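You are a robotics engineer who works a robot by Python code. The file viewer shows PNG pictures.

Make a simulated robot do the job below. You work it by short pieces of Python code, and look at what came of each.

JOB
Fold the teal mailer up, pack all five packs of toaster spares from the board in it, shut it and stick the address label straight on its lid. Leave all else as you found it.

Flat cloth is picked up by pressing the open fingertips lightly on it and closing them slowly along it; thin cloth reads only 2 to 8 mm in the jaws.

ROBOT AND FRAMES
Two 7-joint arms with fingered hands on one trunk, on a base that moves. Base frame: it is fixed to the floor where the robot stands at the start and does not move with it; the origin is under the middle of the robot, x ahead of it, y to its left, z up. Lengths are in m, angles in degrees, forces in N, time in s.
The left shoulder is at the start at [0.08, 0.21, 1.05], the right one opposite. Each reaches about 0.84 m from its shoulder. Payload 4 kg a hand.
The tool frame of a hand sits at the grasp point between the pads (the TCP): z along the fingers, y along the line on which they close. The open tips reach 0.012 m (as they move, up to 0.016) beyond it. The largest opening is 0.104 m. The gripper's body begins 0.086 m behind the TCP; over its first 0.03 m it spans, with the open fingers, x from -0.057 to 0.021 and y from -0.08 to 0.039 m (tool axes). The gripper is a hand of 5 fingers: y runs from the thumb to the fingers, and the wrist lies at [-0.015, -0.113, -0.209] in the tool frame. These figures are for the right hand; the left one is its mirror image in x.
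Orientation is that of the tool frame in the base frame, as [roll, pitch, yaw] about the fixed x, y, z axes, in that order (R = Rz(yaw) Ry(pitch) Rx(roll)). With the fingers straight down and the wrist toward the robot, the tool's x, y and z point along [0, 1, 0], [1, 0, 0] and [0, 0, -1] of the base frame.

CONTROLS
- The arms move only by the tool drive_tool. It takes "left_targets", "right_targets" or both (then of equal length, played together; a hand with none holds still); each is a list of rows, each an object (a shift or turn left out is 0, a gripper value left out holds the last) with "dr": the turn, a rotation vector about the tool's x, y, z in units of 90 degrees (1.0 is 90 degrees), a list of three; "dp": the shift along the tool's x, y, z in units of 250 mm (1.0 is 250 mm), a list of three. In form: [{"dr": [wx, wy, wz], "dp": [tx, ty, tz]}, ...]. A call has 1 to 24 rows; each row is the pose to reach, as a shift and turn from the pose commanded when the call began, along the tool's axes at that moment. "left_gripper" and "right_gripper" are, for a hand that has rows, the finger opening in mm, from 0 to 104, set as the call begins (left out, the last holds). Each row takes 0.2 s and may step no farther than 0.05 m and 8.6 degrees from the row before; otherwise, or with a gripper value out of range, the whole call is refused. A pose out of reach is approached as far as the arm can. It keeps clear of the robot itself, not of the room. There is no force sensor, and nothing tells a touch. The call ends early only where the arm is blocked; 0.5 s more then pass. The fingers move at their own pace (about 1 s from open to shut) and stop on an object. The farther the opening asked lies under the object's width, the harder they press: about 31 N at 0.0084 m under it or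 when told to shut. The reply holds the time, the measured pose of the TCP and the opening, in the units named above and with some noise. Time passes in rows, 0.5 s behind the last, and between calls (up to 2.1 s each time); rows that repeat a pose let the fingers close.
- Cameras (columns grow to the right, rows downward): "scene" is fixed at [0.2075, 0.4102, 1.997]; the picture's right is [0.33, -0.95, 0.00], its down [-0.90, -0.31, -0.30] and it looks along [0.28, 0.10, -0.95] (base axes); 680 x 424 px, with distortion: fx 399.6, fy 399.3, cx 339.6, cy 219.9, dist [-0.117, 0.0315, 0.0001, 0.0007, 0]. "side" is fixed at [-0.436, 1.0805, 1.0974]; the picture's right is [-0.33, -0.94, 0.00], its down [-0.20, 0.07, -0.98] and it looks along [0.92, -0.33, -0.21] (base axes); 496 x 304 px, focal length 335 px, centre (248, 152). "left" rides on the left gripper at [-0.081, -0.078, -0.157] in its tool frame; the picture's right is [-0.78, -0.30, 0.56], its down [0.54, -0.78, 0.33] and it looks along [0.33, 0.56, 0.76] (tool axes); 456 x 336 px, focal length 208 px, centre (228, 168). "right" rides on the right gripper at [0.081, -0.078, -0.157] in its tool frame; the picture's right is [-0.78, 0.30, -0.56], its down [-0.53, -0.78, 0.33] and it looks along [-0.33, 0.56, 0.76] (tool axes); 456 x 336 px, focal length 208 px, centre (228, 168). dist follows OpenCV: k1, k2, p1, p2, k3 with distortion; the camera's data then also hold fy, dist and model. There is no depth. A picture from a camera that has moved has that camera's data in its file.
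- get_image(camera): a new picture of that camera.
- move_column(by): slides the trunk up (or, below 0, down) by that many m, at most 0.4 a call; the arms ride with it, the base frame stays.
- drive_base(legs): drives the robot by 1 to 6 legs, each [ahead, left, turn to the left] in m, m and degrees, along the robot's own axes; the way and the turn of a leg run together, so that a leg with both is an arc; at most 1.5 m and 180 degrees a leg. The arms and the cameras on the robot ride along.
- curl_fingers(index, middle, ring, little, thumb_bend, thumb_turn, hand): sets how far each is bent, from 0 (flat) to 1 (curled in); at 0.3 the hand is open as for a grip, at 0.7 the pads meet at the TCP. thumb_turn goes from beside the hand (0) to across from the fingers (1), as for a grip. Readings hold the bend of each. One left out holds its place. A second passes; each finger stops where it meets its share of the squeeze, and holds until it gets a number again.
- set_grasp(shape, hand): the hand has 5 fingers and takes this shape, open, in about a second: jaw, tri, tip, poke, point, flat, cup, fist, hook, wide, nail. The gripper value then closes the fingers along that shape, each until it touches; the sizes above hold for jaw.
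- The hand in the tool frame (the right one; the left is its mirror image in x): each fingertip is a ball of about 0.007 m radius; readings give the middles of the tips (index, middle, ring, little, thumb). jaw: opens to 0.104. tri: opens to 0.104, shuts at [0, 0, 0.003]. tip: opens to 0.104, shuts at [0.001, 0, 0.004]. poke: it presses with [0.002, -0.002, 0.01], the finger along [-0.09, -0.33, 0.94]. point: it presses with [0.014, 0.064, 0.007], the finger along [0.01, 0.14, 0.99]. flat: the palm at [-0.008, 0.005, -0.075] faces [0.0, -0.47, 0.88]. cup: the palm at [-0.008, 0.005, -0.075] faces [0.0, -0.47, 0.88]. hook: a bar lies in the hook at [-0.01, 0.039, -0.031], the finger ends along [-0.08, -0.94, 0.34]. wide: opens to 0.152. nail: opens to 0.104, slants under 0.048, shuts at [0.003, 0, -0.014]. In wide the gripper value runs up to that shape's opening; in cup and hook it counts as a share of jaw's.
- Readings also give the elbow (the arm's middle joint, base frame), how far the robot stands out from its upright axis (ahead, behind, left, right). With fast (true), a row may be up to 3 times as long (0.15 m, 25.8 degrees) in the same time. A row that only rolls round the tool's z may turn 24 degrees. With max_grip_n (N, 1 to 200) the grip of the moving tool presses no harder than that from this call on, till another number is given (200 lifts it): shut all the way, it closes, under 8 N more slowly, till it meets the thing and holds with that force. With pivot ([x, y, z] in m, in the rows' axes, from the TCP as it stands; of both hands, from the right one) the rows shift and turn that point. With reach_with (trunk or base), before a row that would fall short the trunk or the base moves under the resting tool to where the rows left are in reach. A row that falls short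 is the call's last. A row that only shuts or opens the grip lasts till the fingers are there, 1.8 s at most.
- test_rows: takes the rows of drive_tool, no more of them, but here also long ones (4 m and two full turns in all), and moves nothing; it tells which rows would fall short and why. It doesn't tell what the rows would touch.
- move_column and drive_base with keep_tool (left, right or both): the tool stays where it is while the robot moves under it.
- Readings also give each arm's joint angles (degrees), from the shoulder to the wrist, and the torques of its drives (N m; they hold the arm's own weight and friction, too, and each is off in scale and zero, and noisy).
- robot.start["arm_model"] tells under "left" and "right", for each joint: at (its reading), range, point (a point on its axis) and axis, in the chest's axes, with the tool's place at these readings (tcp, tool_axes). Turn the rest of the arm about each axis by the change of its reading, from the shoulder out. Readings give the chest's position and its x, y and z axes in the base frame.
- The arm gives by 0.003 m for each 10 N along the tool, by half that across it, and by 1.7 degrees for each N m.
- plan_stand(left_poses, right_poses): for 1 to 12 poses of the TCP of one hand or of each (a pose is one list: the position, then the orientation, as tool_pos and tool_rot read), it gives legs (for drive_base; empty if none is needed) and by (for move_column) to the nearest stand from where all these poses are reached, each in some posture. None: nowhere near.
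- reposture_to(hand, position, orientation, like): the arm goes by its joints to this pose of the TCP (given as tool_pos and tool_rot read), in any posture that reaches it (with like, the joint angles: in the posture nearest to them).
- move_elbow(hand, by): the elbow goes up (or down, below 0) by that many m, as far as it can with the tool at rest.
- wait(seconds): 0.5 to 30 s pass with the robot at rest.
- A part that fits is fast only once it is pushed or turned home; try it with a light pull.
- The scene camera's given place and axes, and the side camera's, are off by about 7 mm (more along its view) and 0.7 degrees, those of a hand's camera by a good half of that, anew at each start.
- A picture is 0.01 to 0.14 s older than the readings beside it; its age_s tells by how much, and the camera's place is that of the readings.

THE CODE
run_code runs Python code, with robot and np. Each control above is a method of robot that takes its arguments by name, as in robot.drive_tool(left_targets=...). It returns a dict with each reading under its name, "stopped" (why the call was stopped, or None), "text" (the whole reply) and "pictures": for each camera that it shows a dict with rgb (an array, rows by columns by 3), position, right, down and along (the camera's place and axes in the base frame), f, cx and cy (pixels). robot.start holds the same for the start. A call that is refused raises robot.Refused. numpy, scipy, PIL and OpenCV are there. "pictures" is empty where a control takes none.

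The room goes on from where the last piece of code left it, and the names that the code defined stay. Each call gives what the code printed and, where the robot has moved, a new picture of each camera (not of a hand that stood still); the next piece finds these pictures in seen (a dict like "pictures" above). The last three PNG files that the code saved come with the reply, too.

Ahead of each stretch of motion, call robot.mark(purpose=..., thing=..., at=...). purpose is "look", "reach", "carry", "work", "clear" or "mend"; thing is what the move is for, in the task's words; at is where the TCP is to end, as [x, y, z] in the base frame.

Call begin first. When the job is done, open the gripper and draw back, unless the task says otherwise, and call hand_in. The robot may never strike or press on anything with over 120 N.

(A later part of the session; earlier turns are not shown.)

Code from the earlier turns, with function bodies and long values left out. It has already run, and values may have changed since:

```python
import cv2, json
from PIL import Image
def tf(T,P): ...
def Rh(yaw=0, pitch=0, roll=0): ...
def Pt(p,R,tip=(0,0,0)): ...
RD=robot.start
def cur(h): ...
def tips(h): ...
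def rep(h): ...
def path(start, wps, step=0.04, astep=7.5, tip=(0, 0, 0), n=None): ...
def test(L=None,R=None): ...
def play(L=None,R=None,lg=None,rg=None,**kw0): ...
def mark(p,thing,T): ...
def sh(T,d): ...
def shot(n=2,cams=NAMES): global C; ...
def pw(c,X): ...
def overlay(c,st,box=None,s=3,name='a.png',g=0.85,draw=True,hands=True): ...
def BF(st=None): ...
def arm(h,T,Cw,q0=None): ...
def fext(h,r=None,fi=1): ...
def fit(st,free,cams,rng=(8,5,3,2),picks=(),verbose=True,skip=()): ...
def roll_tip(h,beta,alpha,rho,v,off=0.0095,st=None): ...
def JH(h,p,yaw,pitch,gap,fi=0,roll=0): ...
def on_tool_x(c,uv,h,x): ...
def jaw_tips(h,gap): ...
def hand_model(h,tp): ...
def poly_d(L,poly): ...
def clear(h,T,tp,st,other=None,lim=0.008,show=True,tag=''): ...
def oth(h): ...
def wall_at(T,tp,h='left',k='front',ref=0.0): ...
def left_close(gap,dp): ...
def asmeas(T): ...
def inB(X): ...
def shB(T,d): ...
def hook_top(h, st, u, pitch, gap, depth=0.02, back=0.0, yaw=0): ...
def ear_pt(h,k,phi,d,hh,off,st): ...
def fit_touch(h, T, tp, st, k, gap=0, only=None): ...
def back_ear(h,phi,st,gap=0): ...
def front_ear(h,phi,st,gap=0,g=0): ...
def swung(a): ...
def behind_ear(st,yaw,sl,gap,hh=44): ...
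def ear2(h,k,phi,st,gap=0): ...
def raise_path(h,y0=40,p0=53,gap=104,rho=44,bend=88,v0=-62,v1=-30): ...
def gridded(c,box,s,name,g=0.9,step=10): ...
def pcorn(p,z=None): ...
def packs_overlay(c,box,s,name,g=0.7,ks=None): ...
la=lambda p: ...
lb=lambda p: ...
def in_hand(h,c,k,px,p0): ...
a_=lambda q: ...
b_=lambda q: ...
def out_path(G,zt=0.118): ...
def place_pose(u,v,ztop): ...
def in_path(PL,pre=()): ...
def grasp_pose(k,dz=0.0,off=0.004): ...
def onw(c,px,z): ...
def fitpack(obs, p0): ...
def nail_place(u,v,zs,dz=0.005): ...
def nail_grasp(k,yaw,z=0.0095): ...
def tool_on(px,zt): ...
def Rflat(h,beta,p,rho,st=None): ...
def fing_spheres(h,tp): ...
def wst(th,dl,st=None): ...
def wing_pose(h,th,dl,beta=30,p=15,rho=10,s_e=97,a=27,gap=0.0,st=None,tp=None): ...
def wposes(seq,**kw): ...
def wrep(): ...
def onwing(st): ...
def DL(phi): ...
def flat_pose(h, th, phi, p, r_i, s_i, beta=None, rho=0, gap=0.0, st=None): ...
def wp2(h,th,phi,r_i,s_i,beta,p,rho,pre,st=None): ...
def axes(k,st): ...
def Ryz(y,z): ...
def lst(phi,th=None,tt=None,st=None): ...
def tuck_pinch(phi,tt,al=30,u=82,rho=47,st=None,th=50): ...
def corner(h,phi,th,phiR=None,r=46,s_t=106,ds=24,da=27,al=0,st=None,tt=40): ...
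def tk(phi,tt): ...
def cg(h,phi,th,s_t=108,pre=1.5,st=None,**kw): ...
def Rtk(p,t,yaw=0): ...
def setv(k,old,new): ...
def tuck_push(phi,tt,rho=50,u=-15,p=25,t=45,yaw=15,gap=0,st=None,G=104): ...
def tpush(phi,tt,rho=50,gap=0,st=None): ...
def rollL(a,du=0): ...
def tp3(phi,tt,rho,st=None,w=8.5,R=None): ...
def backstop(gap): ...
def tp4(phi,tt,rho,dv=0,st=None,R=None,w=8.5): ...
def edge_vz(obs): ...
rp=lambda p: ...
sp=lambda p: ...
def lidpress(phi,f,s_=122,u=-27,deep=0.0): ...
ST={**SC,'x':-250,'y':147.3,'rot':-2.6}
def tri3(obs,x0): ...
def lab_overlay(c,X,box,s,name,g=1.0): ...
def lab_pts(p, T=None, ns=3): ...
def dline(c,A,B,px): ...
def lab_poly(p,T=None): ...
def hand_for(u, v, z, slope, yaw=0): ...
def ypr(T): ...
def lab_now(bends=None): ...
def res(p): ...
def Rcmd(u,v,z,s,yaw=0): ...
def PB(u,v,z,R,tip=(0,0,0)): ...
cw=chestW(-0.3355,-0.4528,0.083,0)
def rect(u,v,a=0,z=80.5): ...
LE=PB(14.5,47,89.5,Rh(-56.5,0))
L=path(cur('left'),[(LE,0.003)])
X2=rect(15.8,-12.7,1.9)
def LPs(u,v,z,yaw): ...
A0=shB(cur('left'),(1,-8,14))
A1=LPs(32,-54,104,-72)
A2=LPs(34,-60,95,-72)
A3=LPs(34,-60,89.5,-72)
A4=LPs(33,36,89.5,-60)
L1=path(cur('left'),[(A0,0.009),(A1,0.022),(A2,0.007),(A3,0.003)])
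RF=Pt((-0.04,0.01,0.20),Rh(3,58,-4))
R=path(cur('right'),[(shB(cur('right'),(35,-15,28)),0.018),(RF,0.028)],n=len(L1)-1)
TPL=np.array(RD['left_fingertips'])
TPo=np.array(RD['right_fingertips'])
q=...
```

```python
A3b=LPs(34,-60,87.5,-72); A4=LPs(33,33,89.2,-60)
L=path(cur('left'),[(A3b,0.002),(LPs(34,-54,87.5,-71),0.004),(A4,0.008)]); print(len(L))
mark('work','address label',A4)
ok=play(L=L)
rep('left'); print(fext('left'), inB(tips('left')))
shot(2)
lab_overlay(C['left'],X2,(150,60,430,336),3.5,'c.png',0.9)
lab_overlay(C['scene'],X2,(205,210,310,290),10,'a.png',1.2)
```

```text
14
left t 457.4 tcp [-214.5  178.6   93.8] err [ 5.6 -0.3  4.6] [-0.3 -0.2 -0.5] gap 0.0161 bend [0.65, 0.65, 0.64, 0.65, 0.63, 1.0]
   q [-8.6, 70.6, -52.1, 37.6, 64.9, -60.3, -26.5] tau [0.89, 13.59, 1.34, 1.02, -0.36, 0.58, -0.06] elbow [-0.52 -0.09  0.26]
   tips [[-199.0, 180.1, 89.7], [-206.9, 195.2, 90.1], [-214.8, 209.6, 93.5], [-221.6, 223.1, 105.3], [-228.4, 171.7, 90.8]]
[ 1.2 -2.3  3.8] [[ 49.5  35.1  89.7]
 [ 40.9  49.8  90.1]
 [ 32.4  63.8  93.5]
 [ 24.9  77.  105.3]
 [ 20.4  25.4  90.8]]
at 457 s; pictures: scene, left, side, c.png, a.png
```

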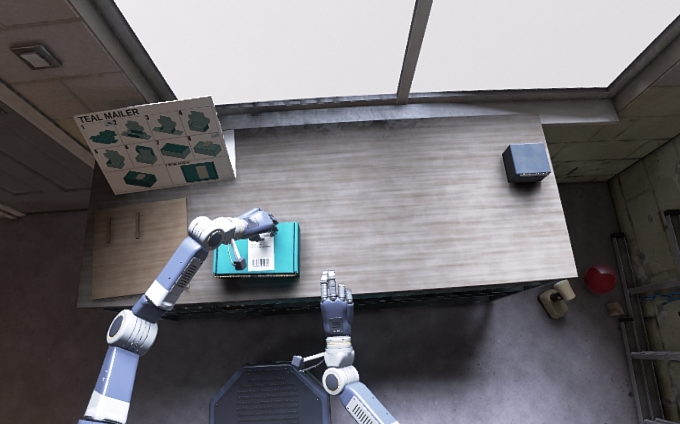

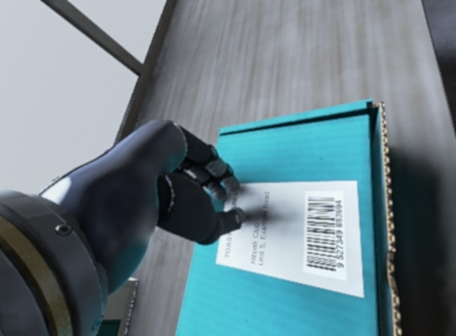

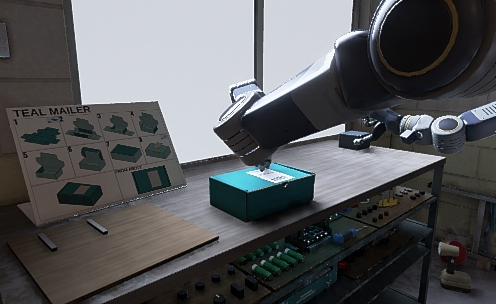

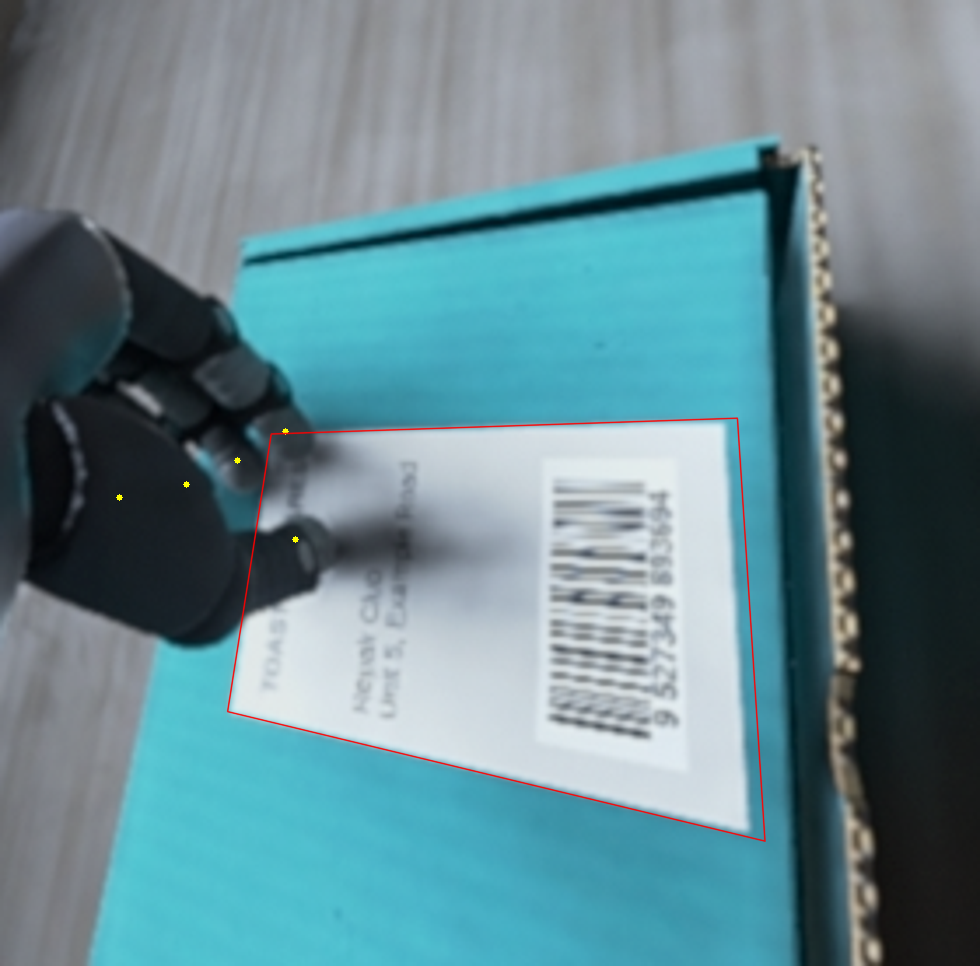

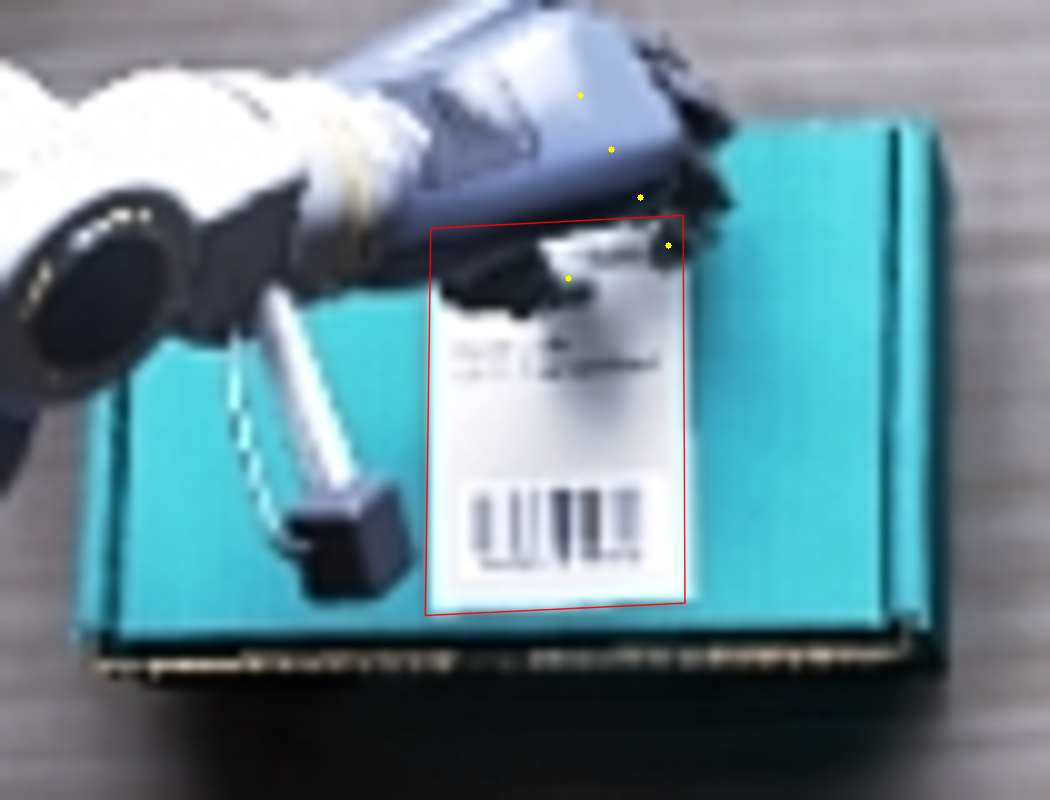

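```python
B1=LPs(14,40,89.3,-60); B2=LPs(-4,45,89.3,-60); B3=LPs(-4,34,89.1,-61); B4=LPs(-2,-59,87.5,-72)
L=path(cur('left'),[(B1,0.007),(B2,0.007),(B3,0.007),(B4,0.008)]); print(len(L))
mark('work','address label',B4)
ok=play(L=L)
rep('left'); print(fext('left'), inB(tips('left')))
shot(2)
lab_overlay(C['left'],X2,(150,60,430,336),3.5,'c.png',0.9)
lab_overlay(C['scene'],X2,(205,210,310,290),10,'a.png',1.2)
```

```text
19
left t 461.7 tcp [-255.2   90.5   90.5] err [4.  1.9 3. ] [ 0.1 -0.3 -0.1] gap 0.0142 bend [0.65, 0.65, 0.64, 0.65, 0.64, 1.0]
   q [6.7, 60.0, -57.0, 67.6, 65.1, -69.2, -26.6] tau [0.09, 10.07, 1.56, 2.37, 0.34, -0.36, 0.2] elbow [-0.59 -0.12  0.21]
   tips [[-240.7, 88.7, 86.5], [-244.4, 105.3, 87.0], [-249.2, 120.9, 90.5], [-253.3, 135.4, 102.4], [-268.9, 85.2, 86.9]]
[2.2 2.7 3.7] [[ 11.9 -58.1  86.5]
 [  7.5 -41.7  87. ]
 [  1.9 -26.3  90.5]
 [ -2.8 -12.  102.4]
 [-16.1 -62.8  86.9]]
at 462 s; pictures: scene, left, side, c.png, a.png
```

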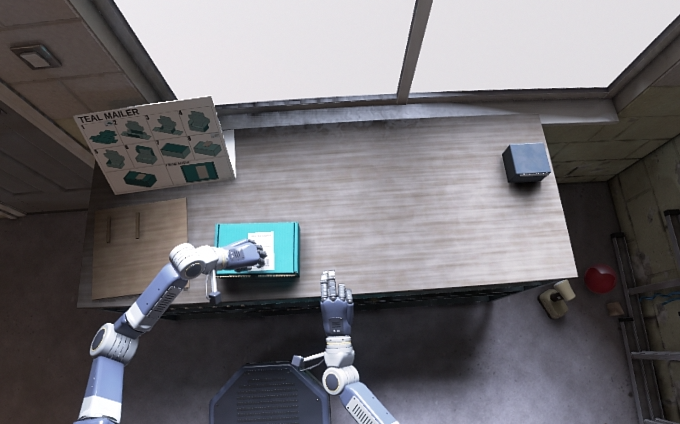

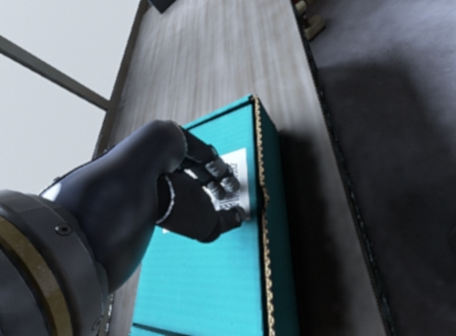

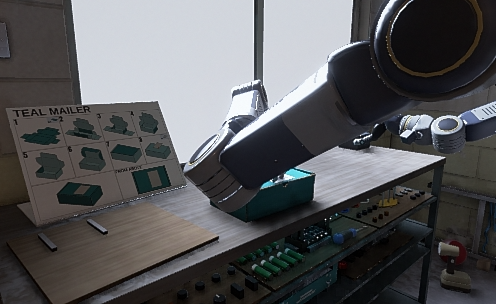

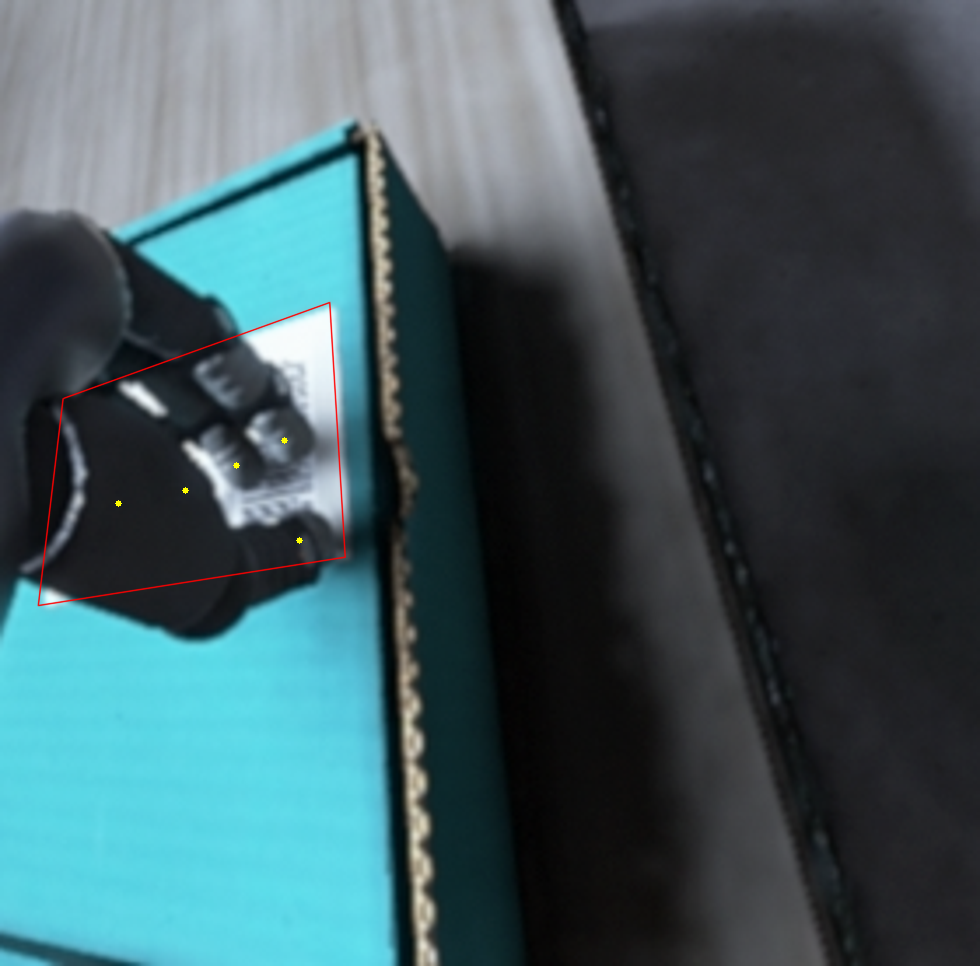

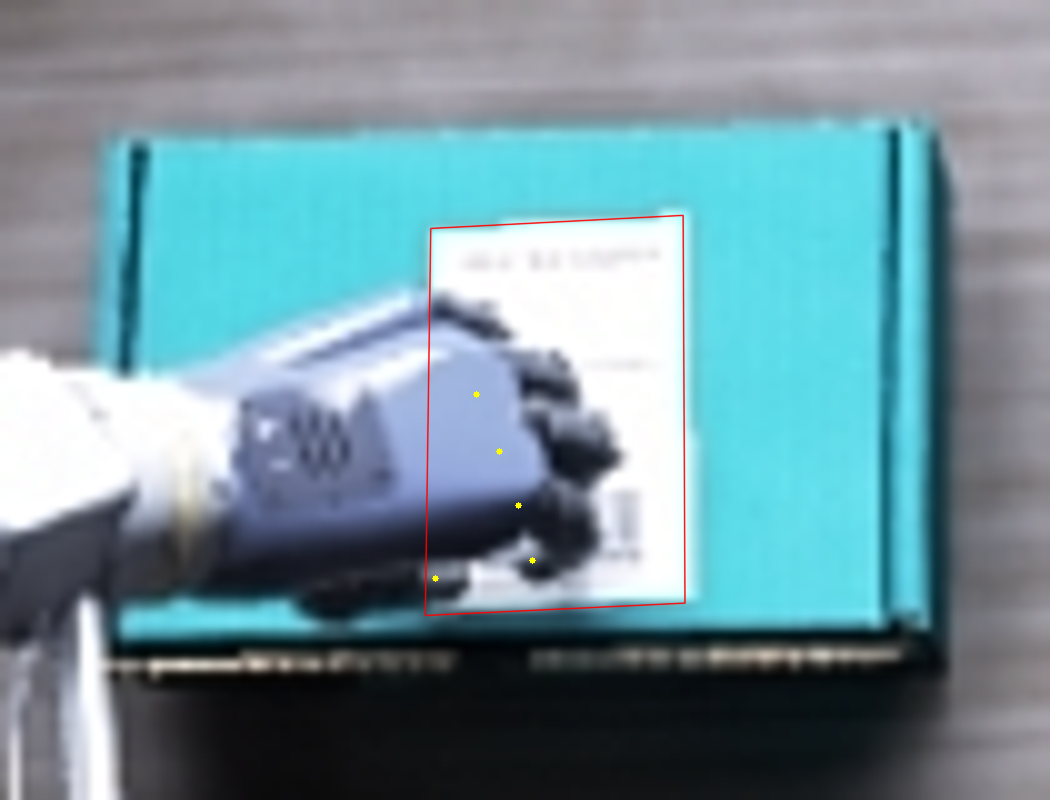

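```python
LF=Pt((-0.425,0.10,0.20),Rh(-62,14))
L=path(cur('left'),[(shB(cur('left'),(-3,0,22)),0.013),(shB(cur('left'),(-45,4,65)),0.025),(LF,0.03)]); print(len(L)); test(L=L)
mark('clear','address label',LF)
ok=play(L=L,lg=54)
rep('left')
shot(4)
Image.fromarray(C['scene']['rgb']).resize((1360,848),Image.LANCZOS).save('a.png')
Image.fromarray(C['left']['rgb']).resize((1140,840),Image.LANCZOS).save('c.png')
overlay(C['side'],ST,(190,140,335,235),8,'b.png',0.8,draw=False,hands=False)
```

```text
9
every row is in reach
left fingertips at the last pose, as now bent (base frame): [[0.286, 0.88, 0.958], [0.298, 0.893, 0.958], [0.308, 0.905, 0.962], [0.316, 0.919, 0.974], [0.269, 0.902, 0.952]]
left t 464.0 tcp [-421.3  101.4  199.6] err [ 3.7  1.4 -0.4] [-0.2 -0.   0. ] gap 0.0541 bend [0.49, 0.49, 0.49, 0.49, 0.5, 1.0]
   q [32.3, 57.6, -44.9, 85.8, 73.8, -80.3, -29.9] tau [0.02, 12.72, 3.36, 2.48, 0.53, 0.76, 0.18] elbow [-0.69 -0.17  0.2 ]
   tips [[-388.6, 112.6, 203.6], [-396.5, 126.5, 203.8], [-404.6, 140.7, 208.1], [-413.4, 154.3, 220.1], [-450.5, 85.7, 188.3]]
at 464 s; pictures: scene, left, side, a.png, c.png, b.png
```

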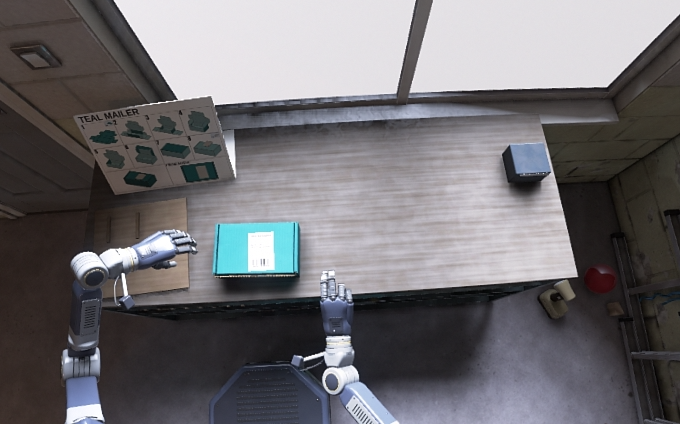

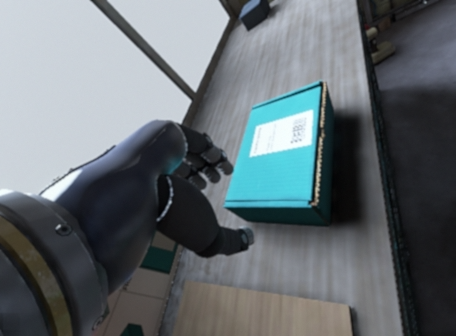

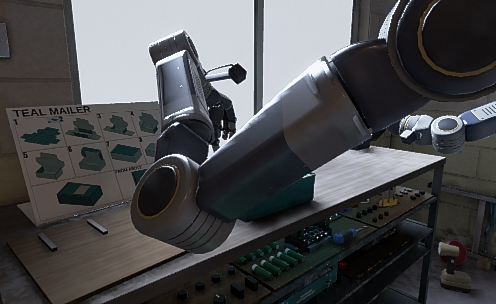

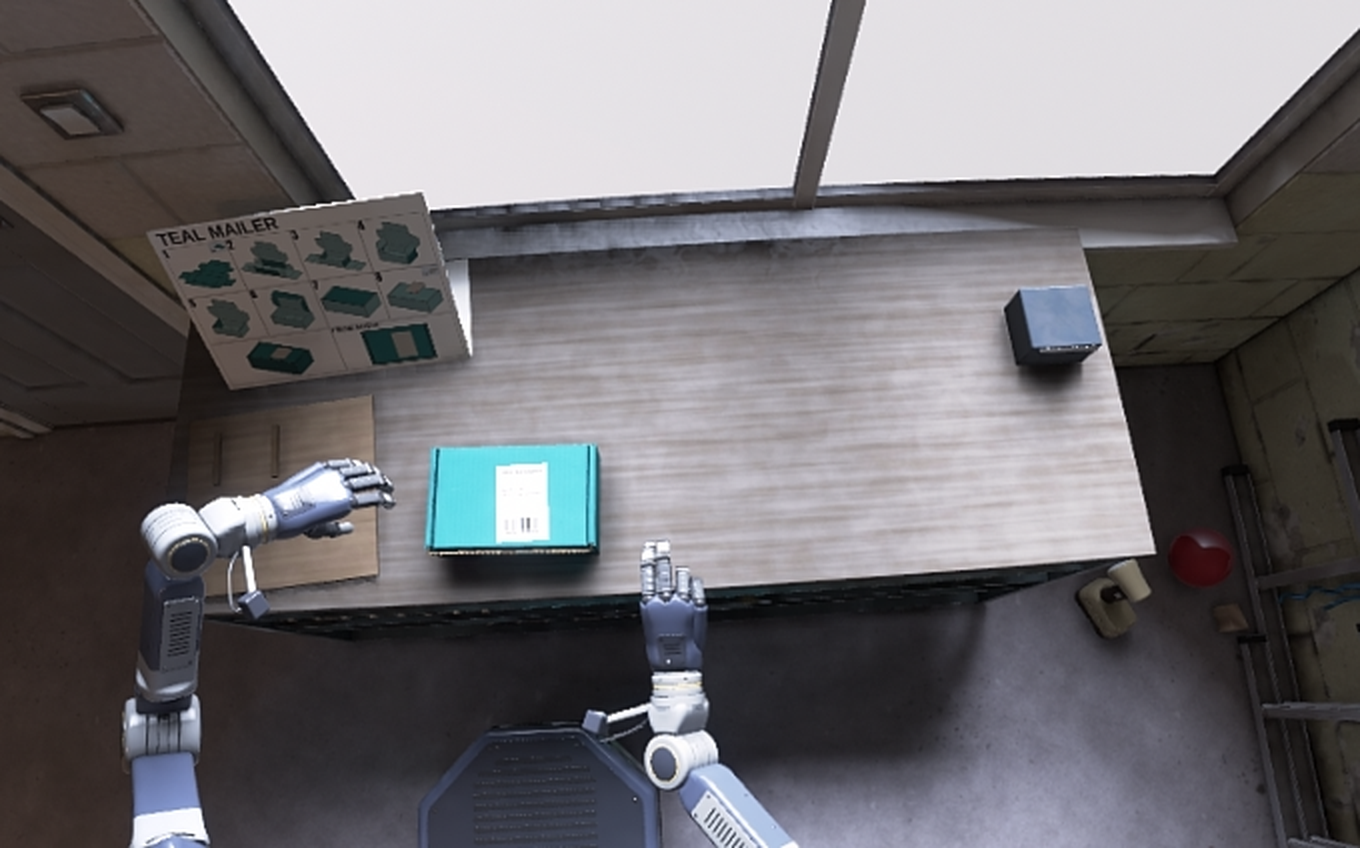

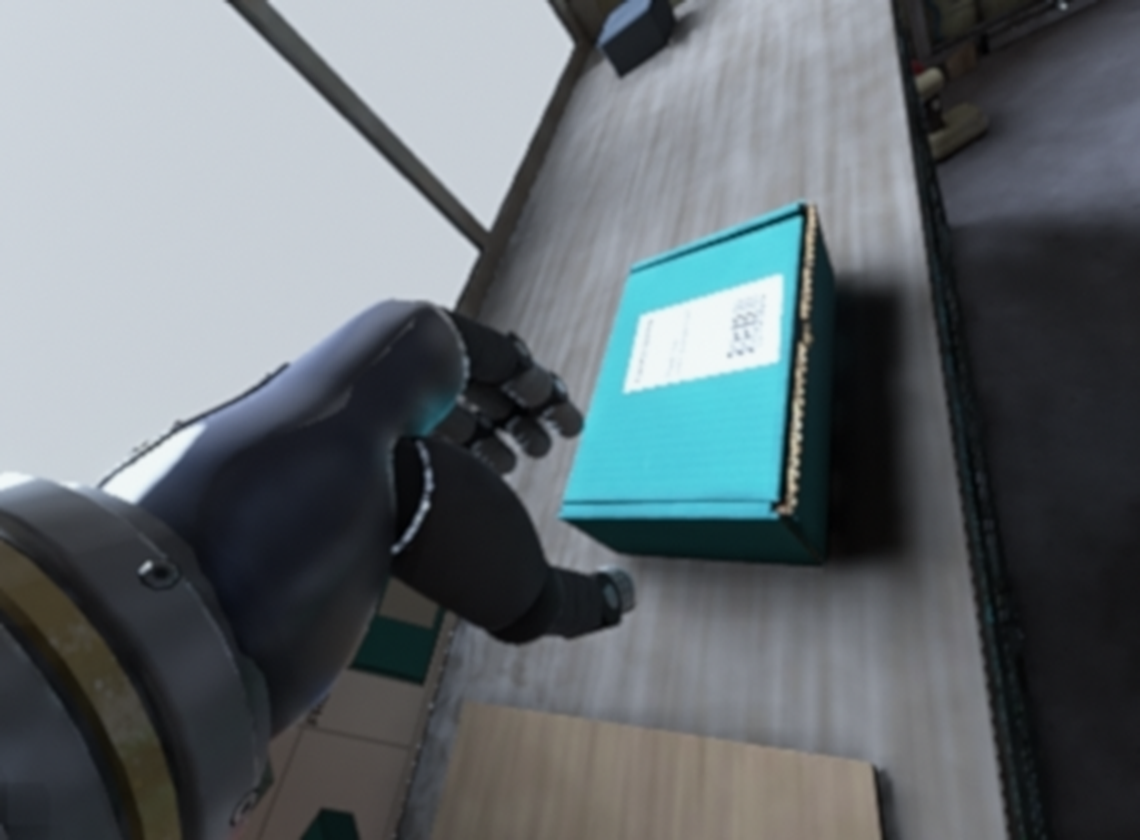

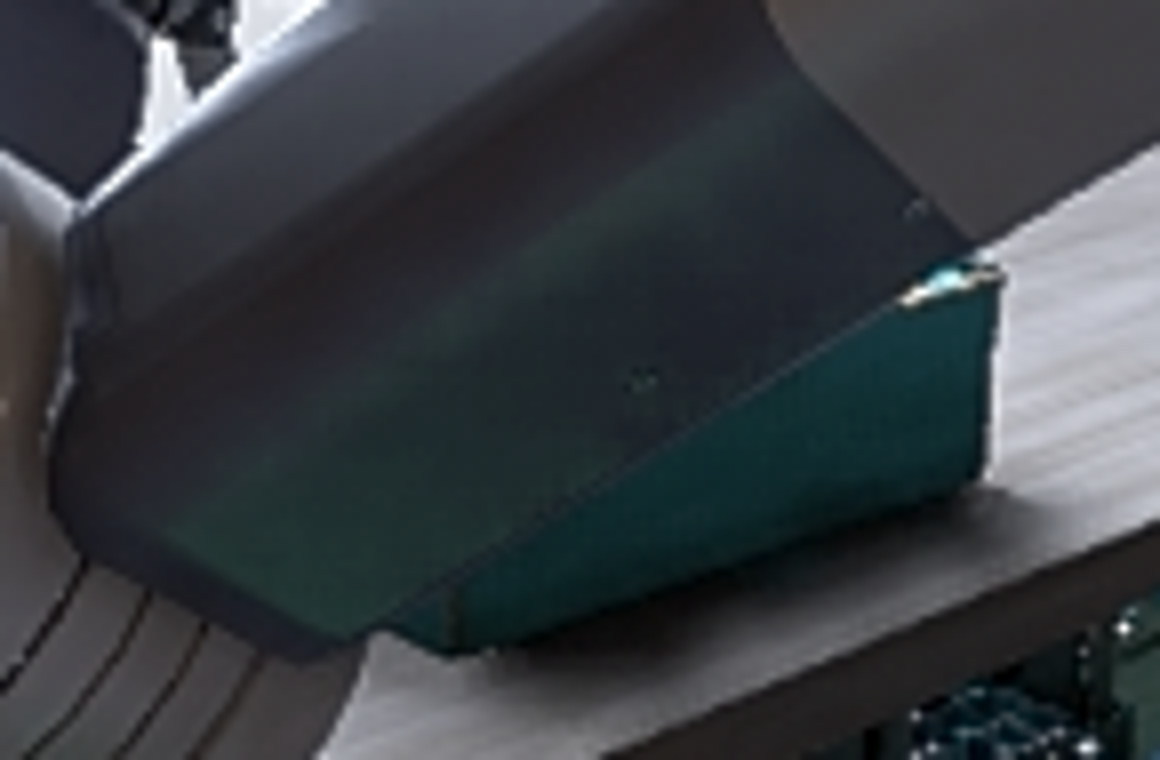

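```python
shot(6)
def rectify(c,z,u0=-140,u1=140,v0=-105,v1=100,s=3):
    U,V=np.meshgrid(np.arange(u0,u1,1/s),np.arange(v1,v0,-1/s)); X_=tf(BF(),np.c_[U.ravel(),V.ravel(),np.full(U.size,z)]/1000)
    q=pw(c,X_); return cv2.remap(np.clip(c['rgb'],0,255).astype(np.uint8),(q[:,0]-.5).reshape(U.shape).astype(np.float32),(q[:,1]-.5).reshape(U.shape).astype(np.float32),cv2.INTER_CUBIC)
ims=[]
for n in('left','scene'):
    a=rectify(C[n],80); ims.append(a)
    m=((a[...,0]>170)&(a[...,1]>170)).astype(np.uint8); m[:,:300]=0; m[:,640:]=0; m[:100]=0; m[522:]=0
    cs,_=cv2.findContours(m,cv2.RETR_EXTERNAL,cv2.CHAIN_APPROX_NONE); c=max(cs,key=cv2.contourArea); (cx,cy),(w,h),an=cv2.minAreaRect(c)
    print(n,'centre',round(-140+cx/3,1),round(100-cy/3,1),'size',round(w/3,1),round(h/3,1),'angle',round(an,1))
Image.fromarray(np.hstack(ims)).save('a.png')
s2=fit(ST,['x','y','rot','front'],['scene','left'],rng=(4,3,2))
s0=robot.start['pictures']['scene']['rgb']
Image.fromarray(np.vstack([s0,np.clip(C['scene']['rgb'],0,255).astype(np.uint8)])).resize((1020,1272),Image.LANCZOS).save('b.png')
overlay(C['left'],ST,(210,65,350,240),6,'c.png',0.75,draw=False,hands=False)
```

```text
left centre 16.3 -13.6 size 118.2 78.3 angle 89.5
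scene centre 17.8 -12.6 size 119.6 79.7 angle 87.2
fit 342 med 0.41 {'x': (-247.1, 0.3), 'y': (146.7, 0.2), 'rot': (-2.7, 0.1), 'front': (83.3, 0.2)}
at 464 s; pictures: a.png, b.png, c.png
```

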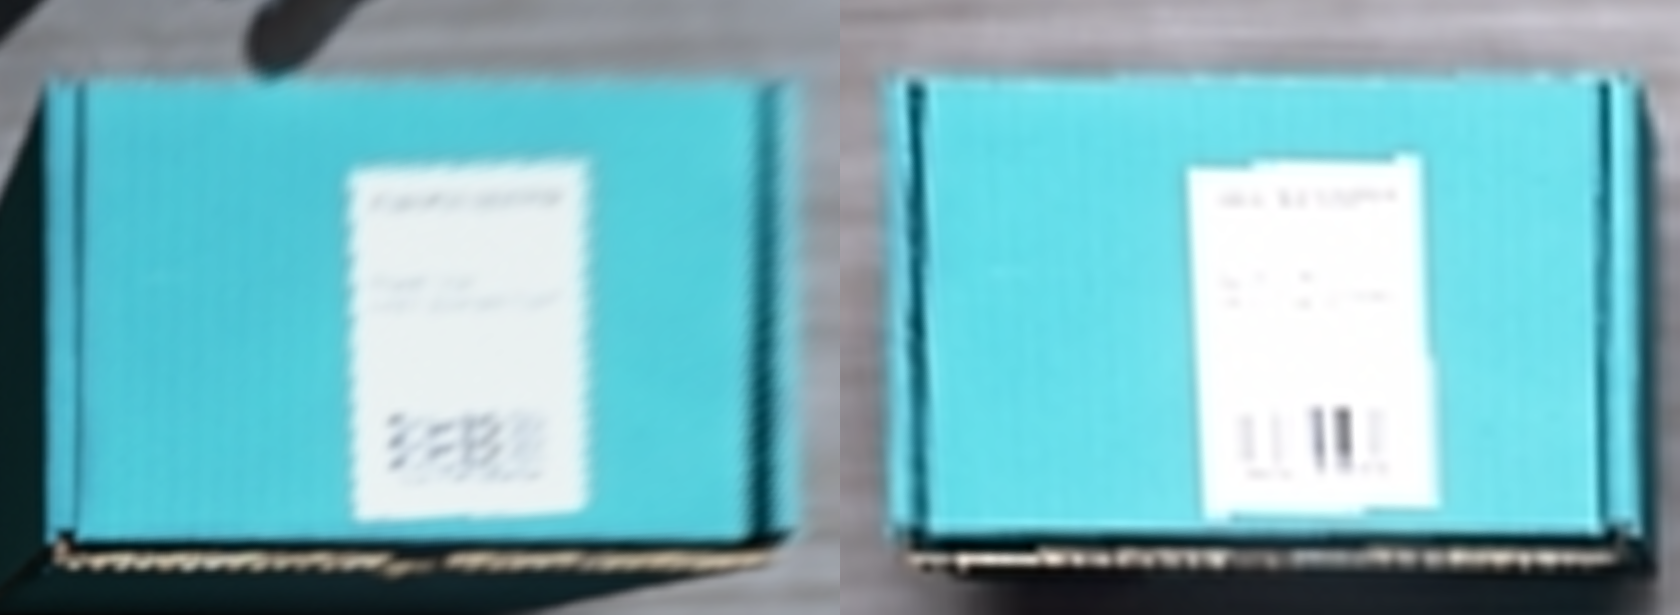

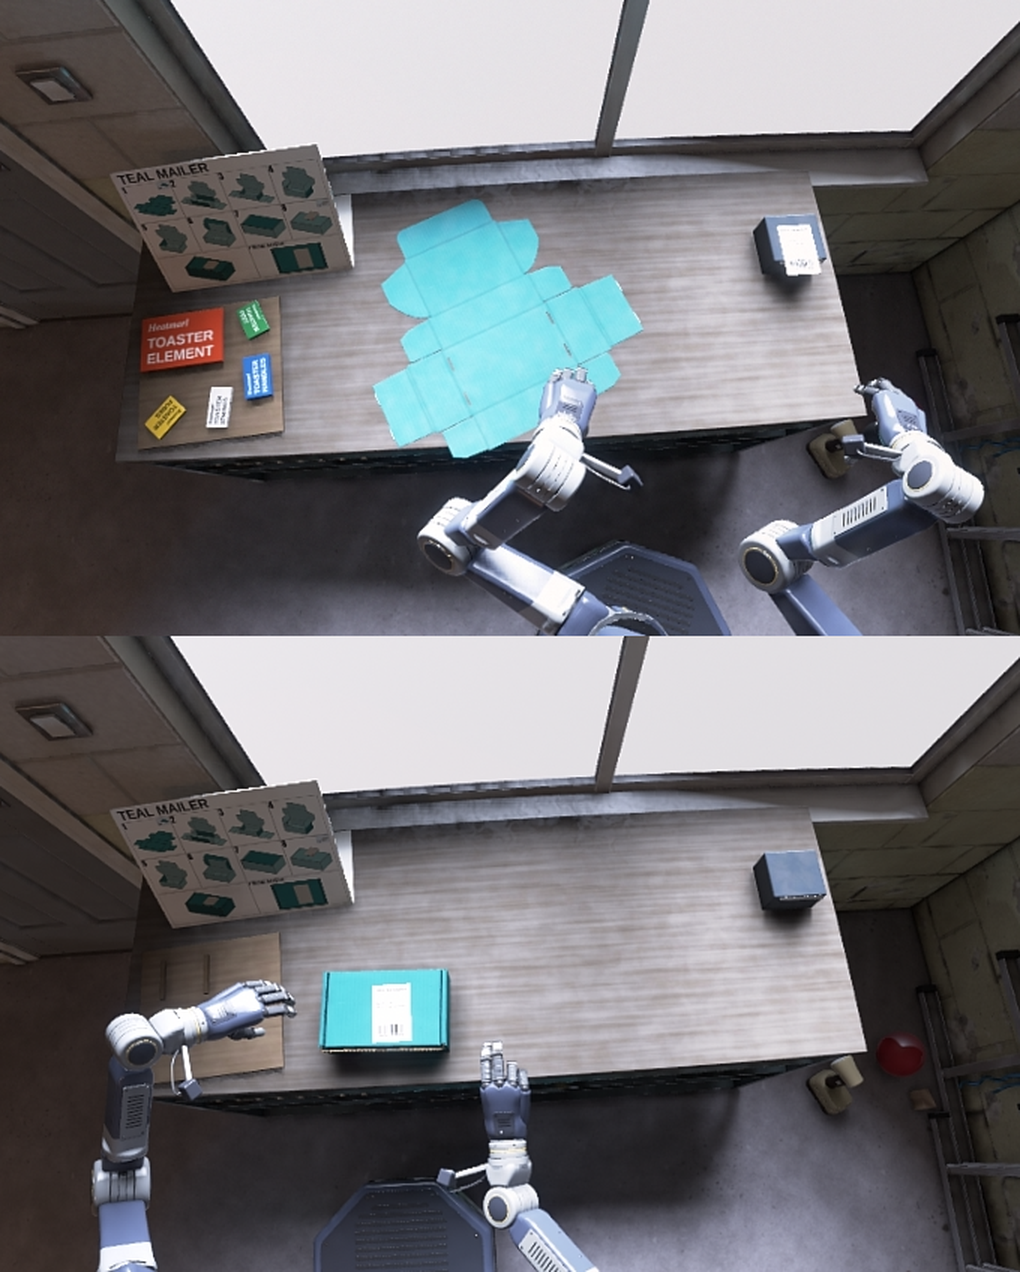

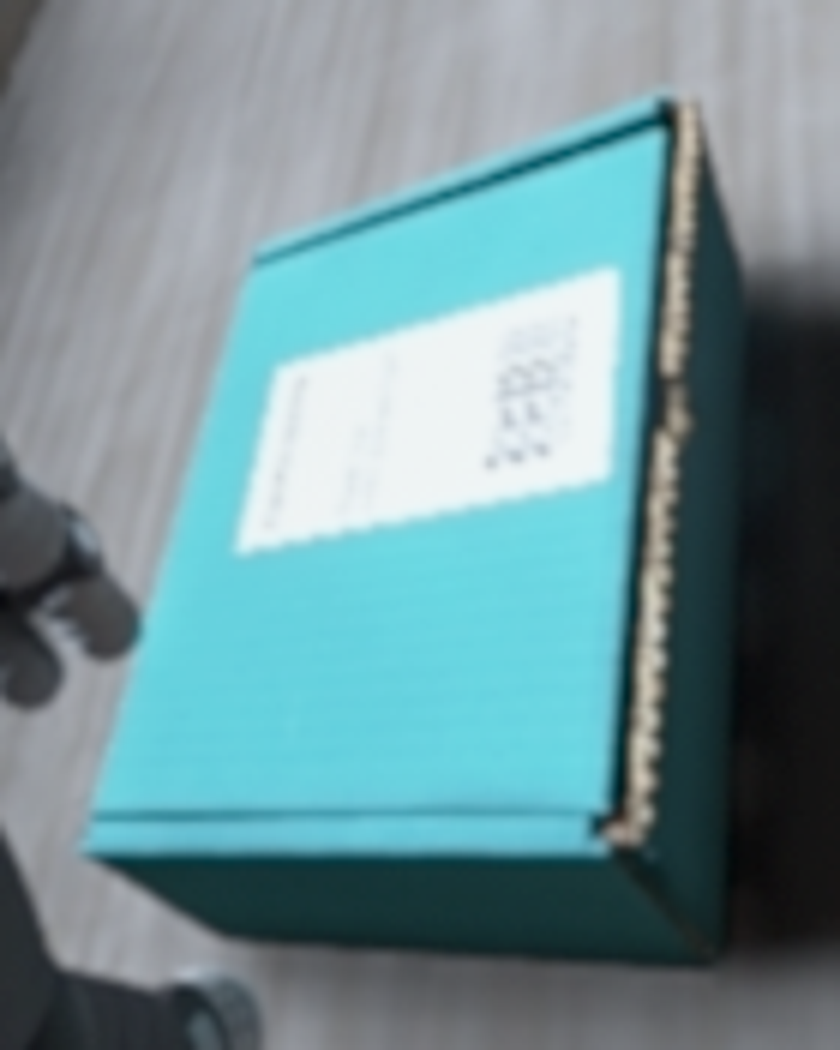

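Request:
hand_in()

```text
Handed in.
```

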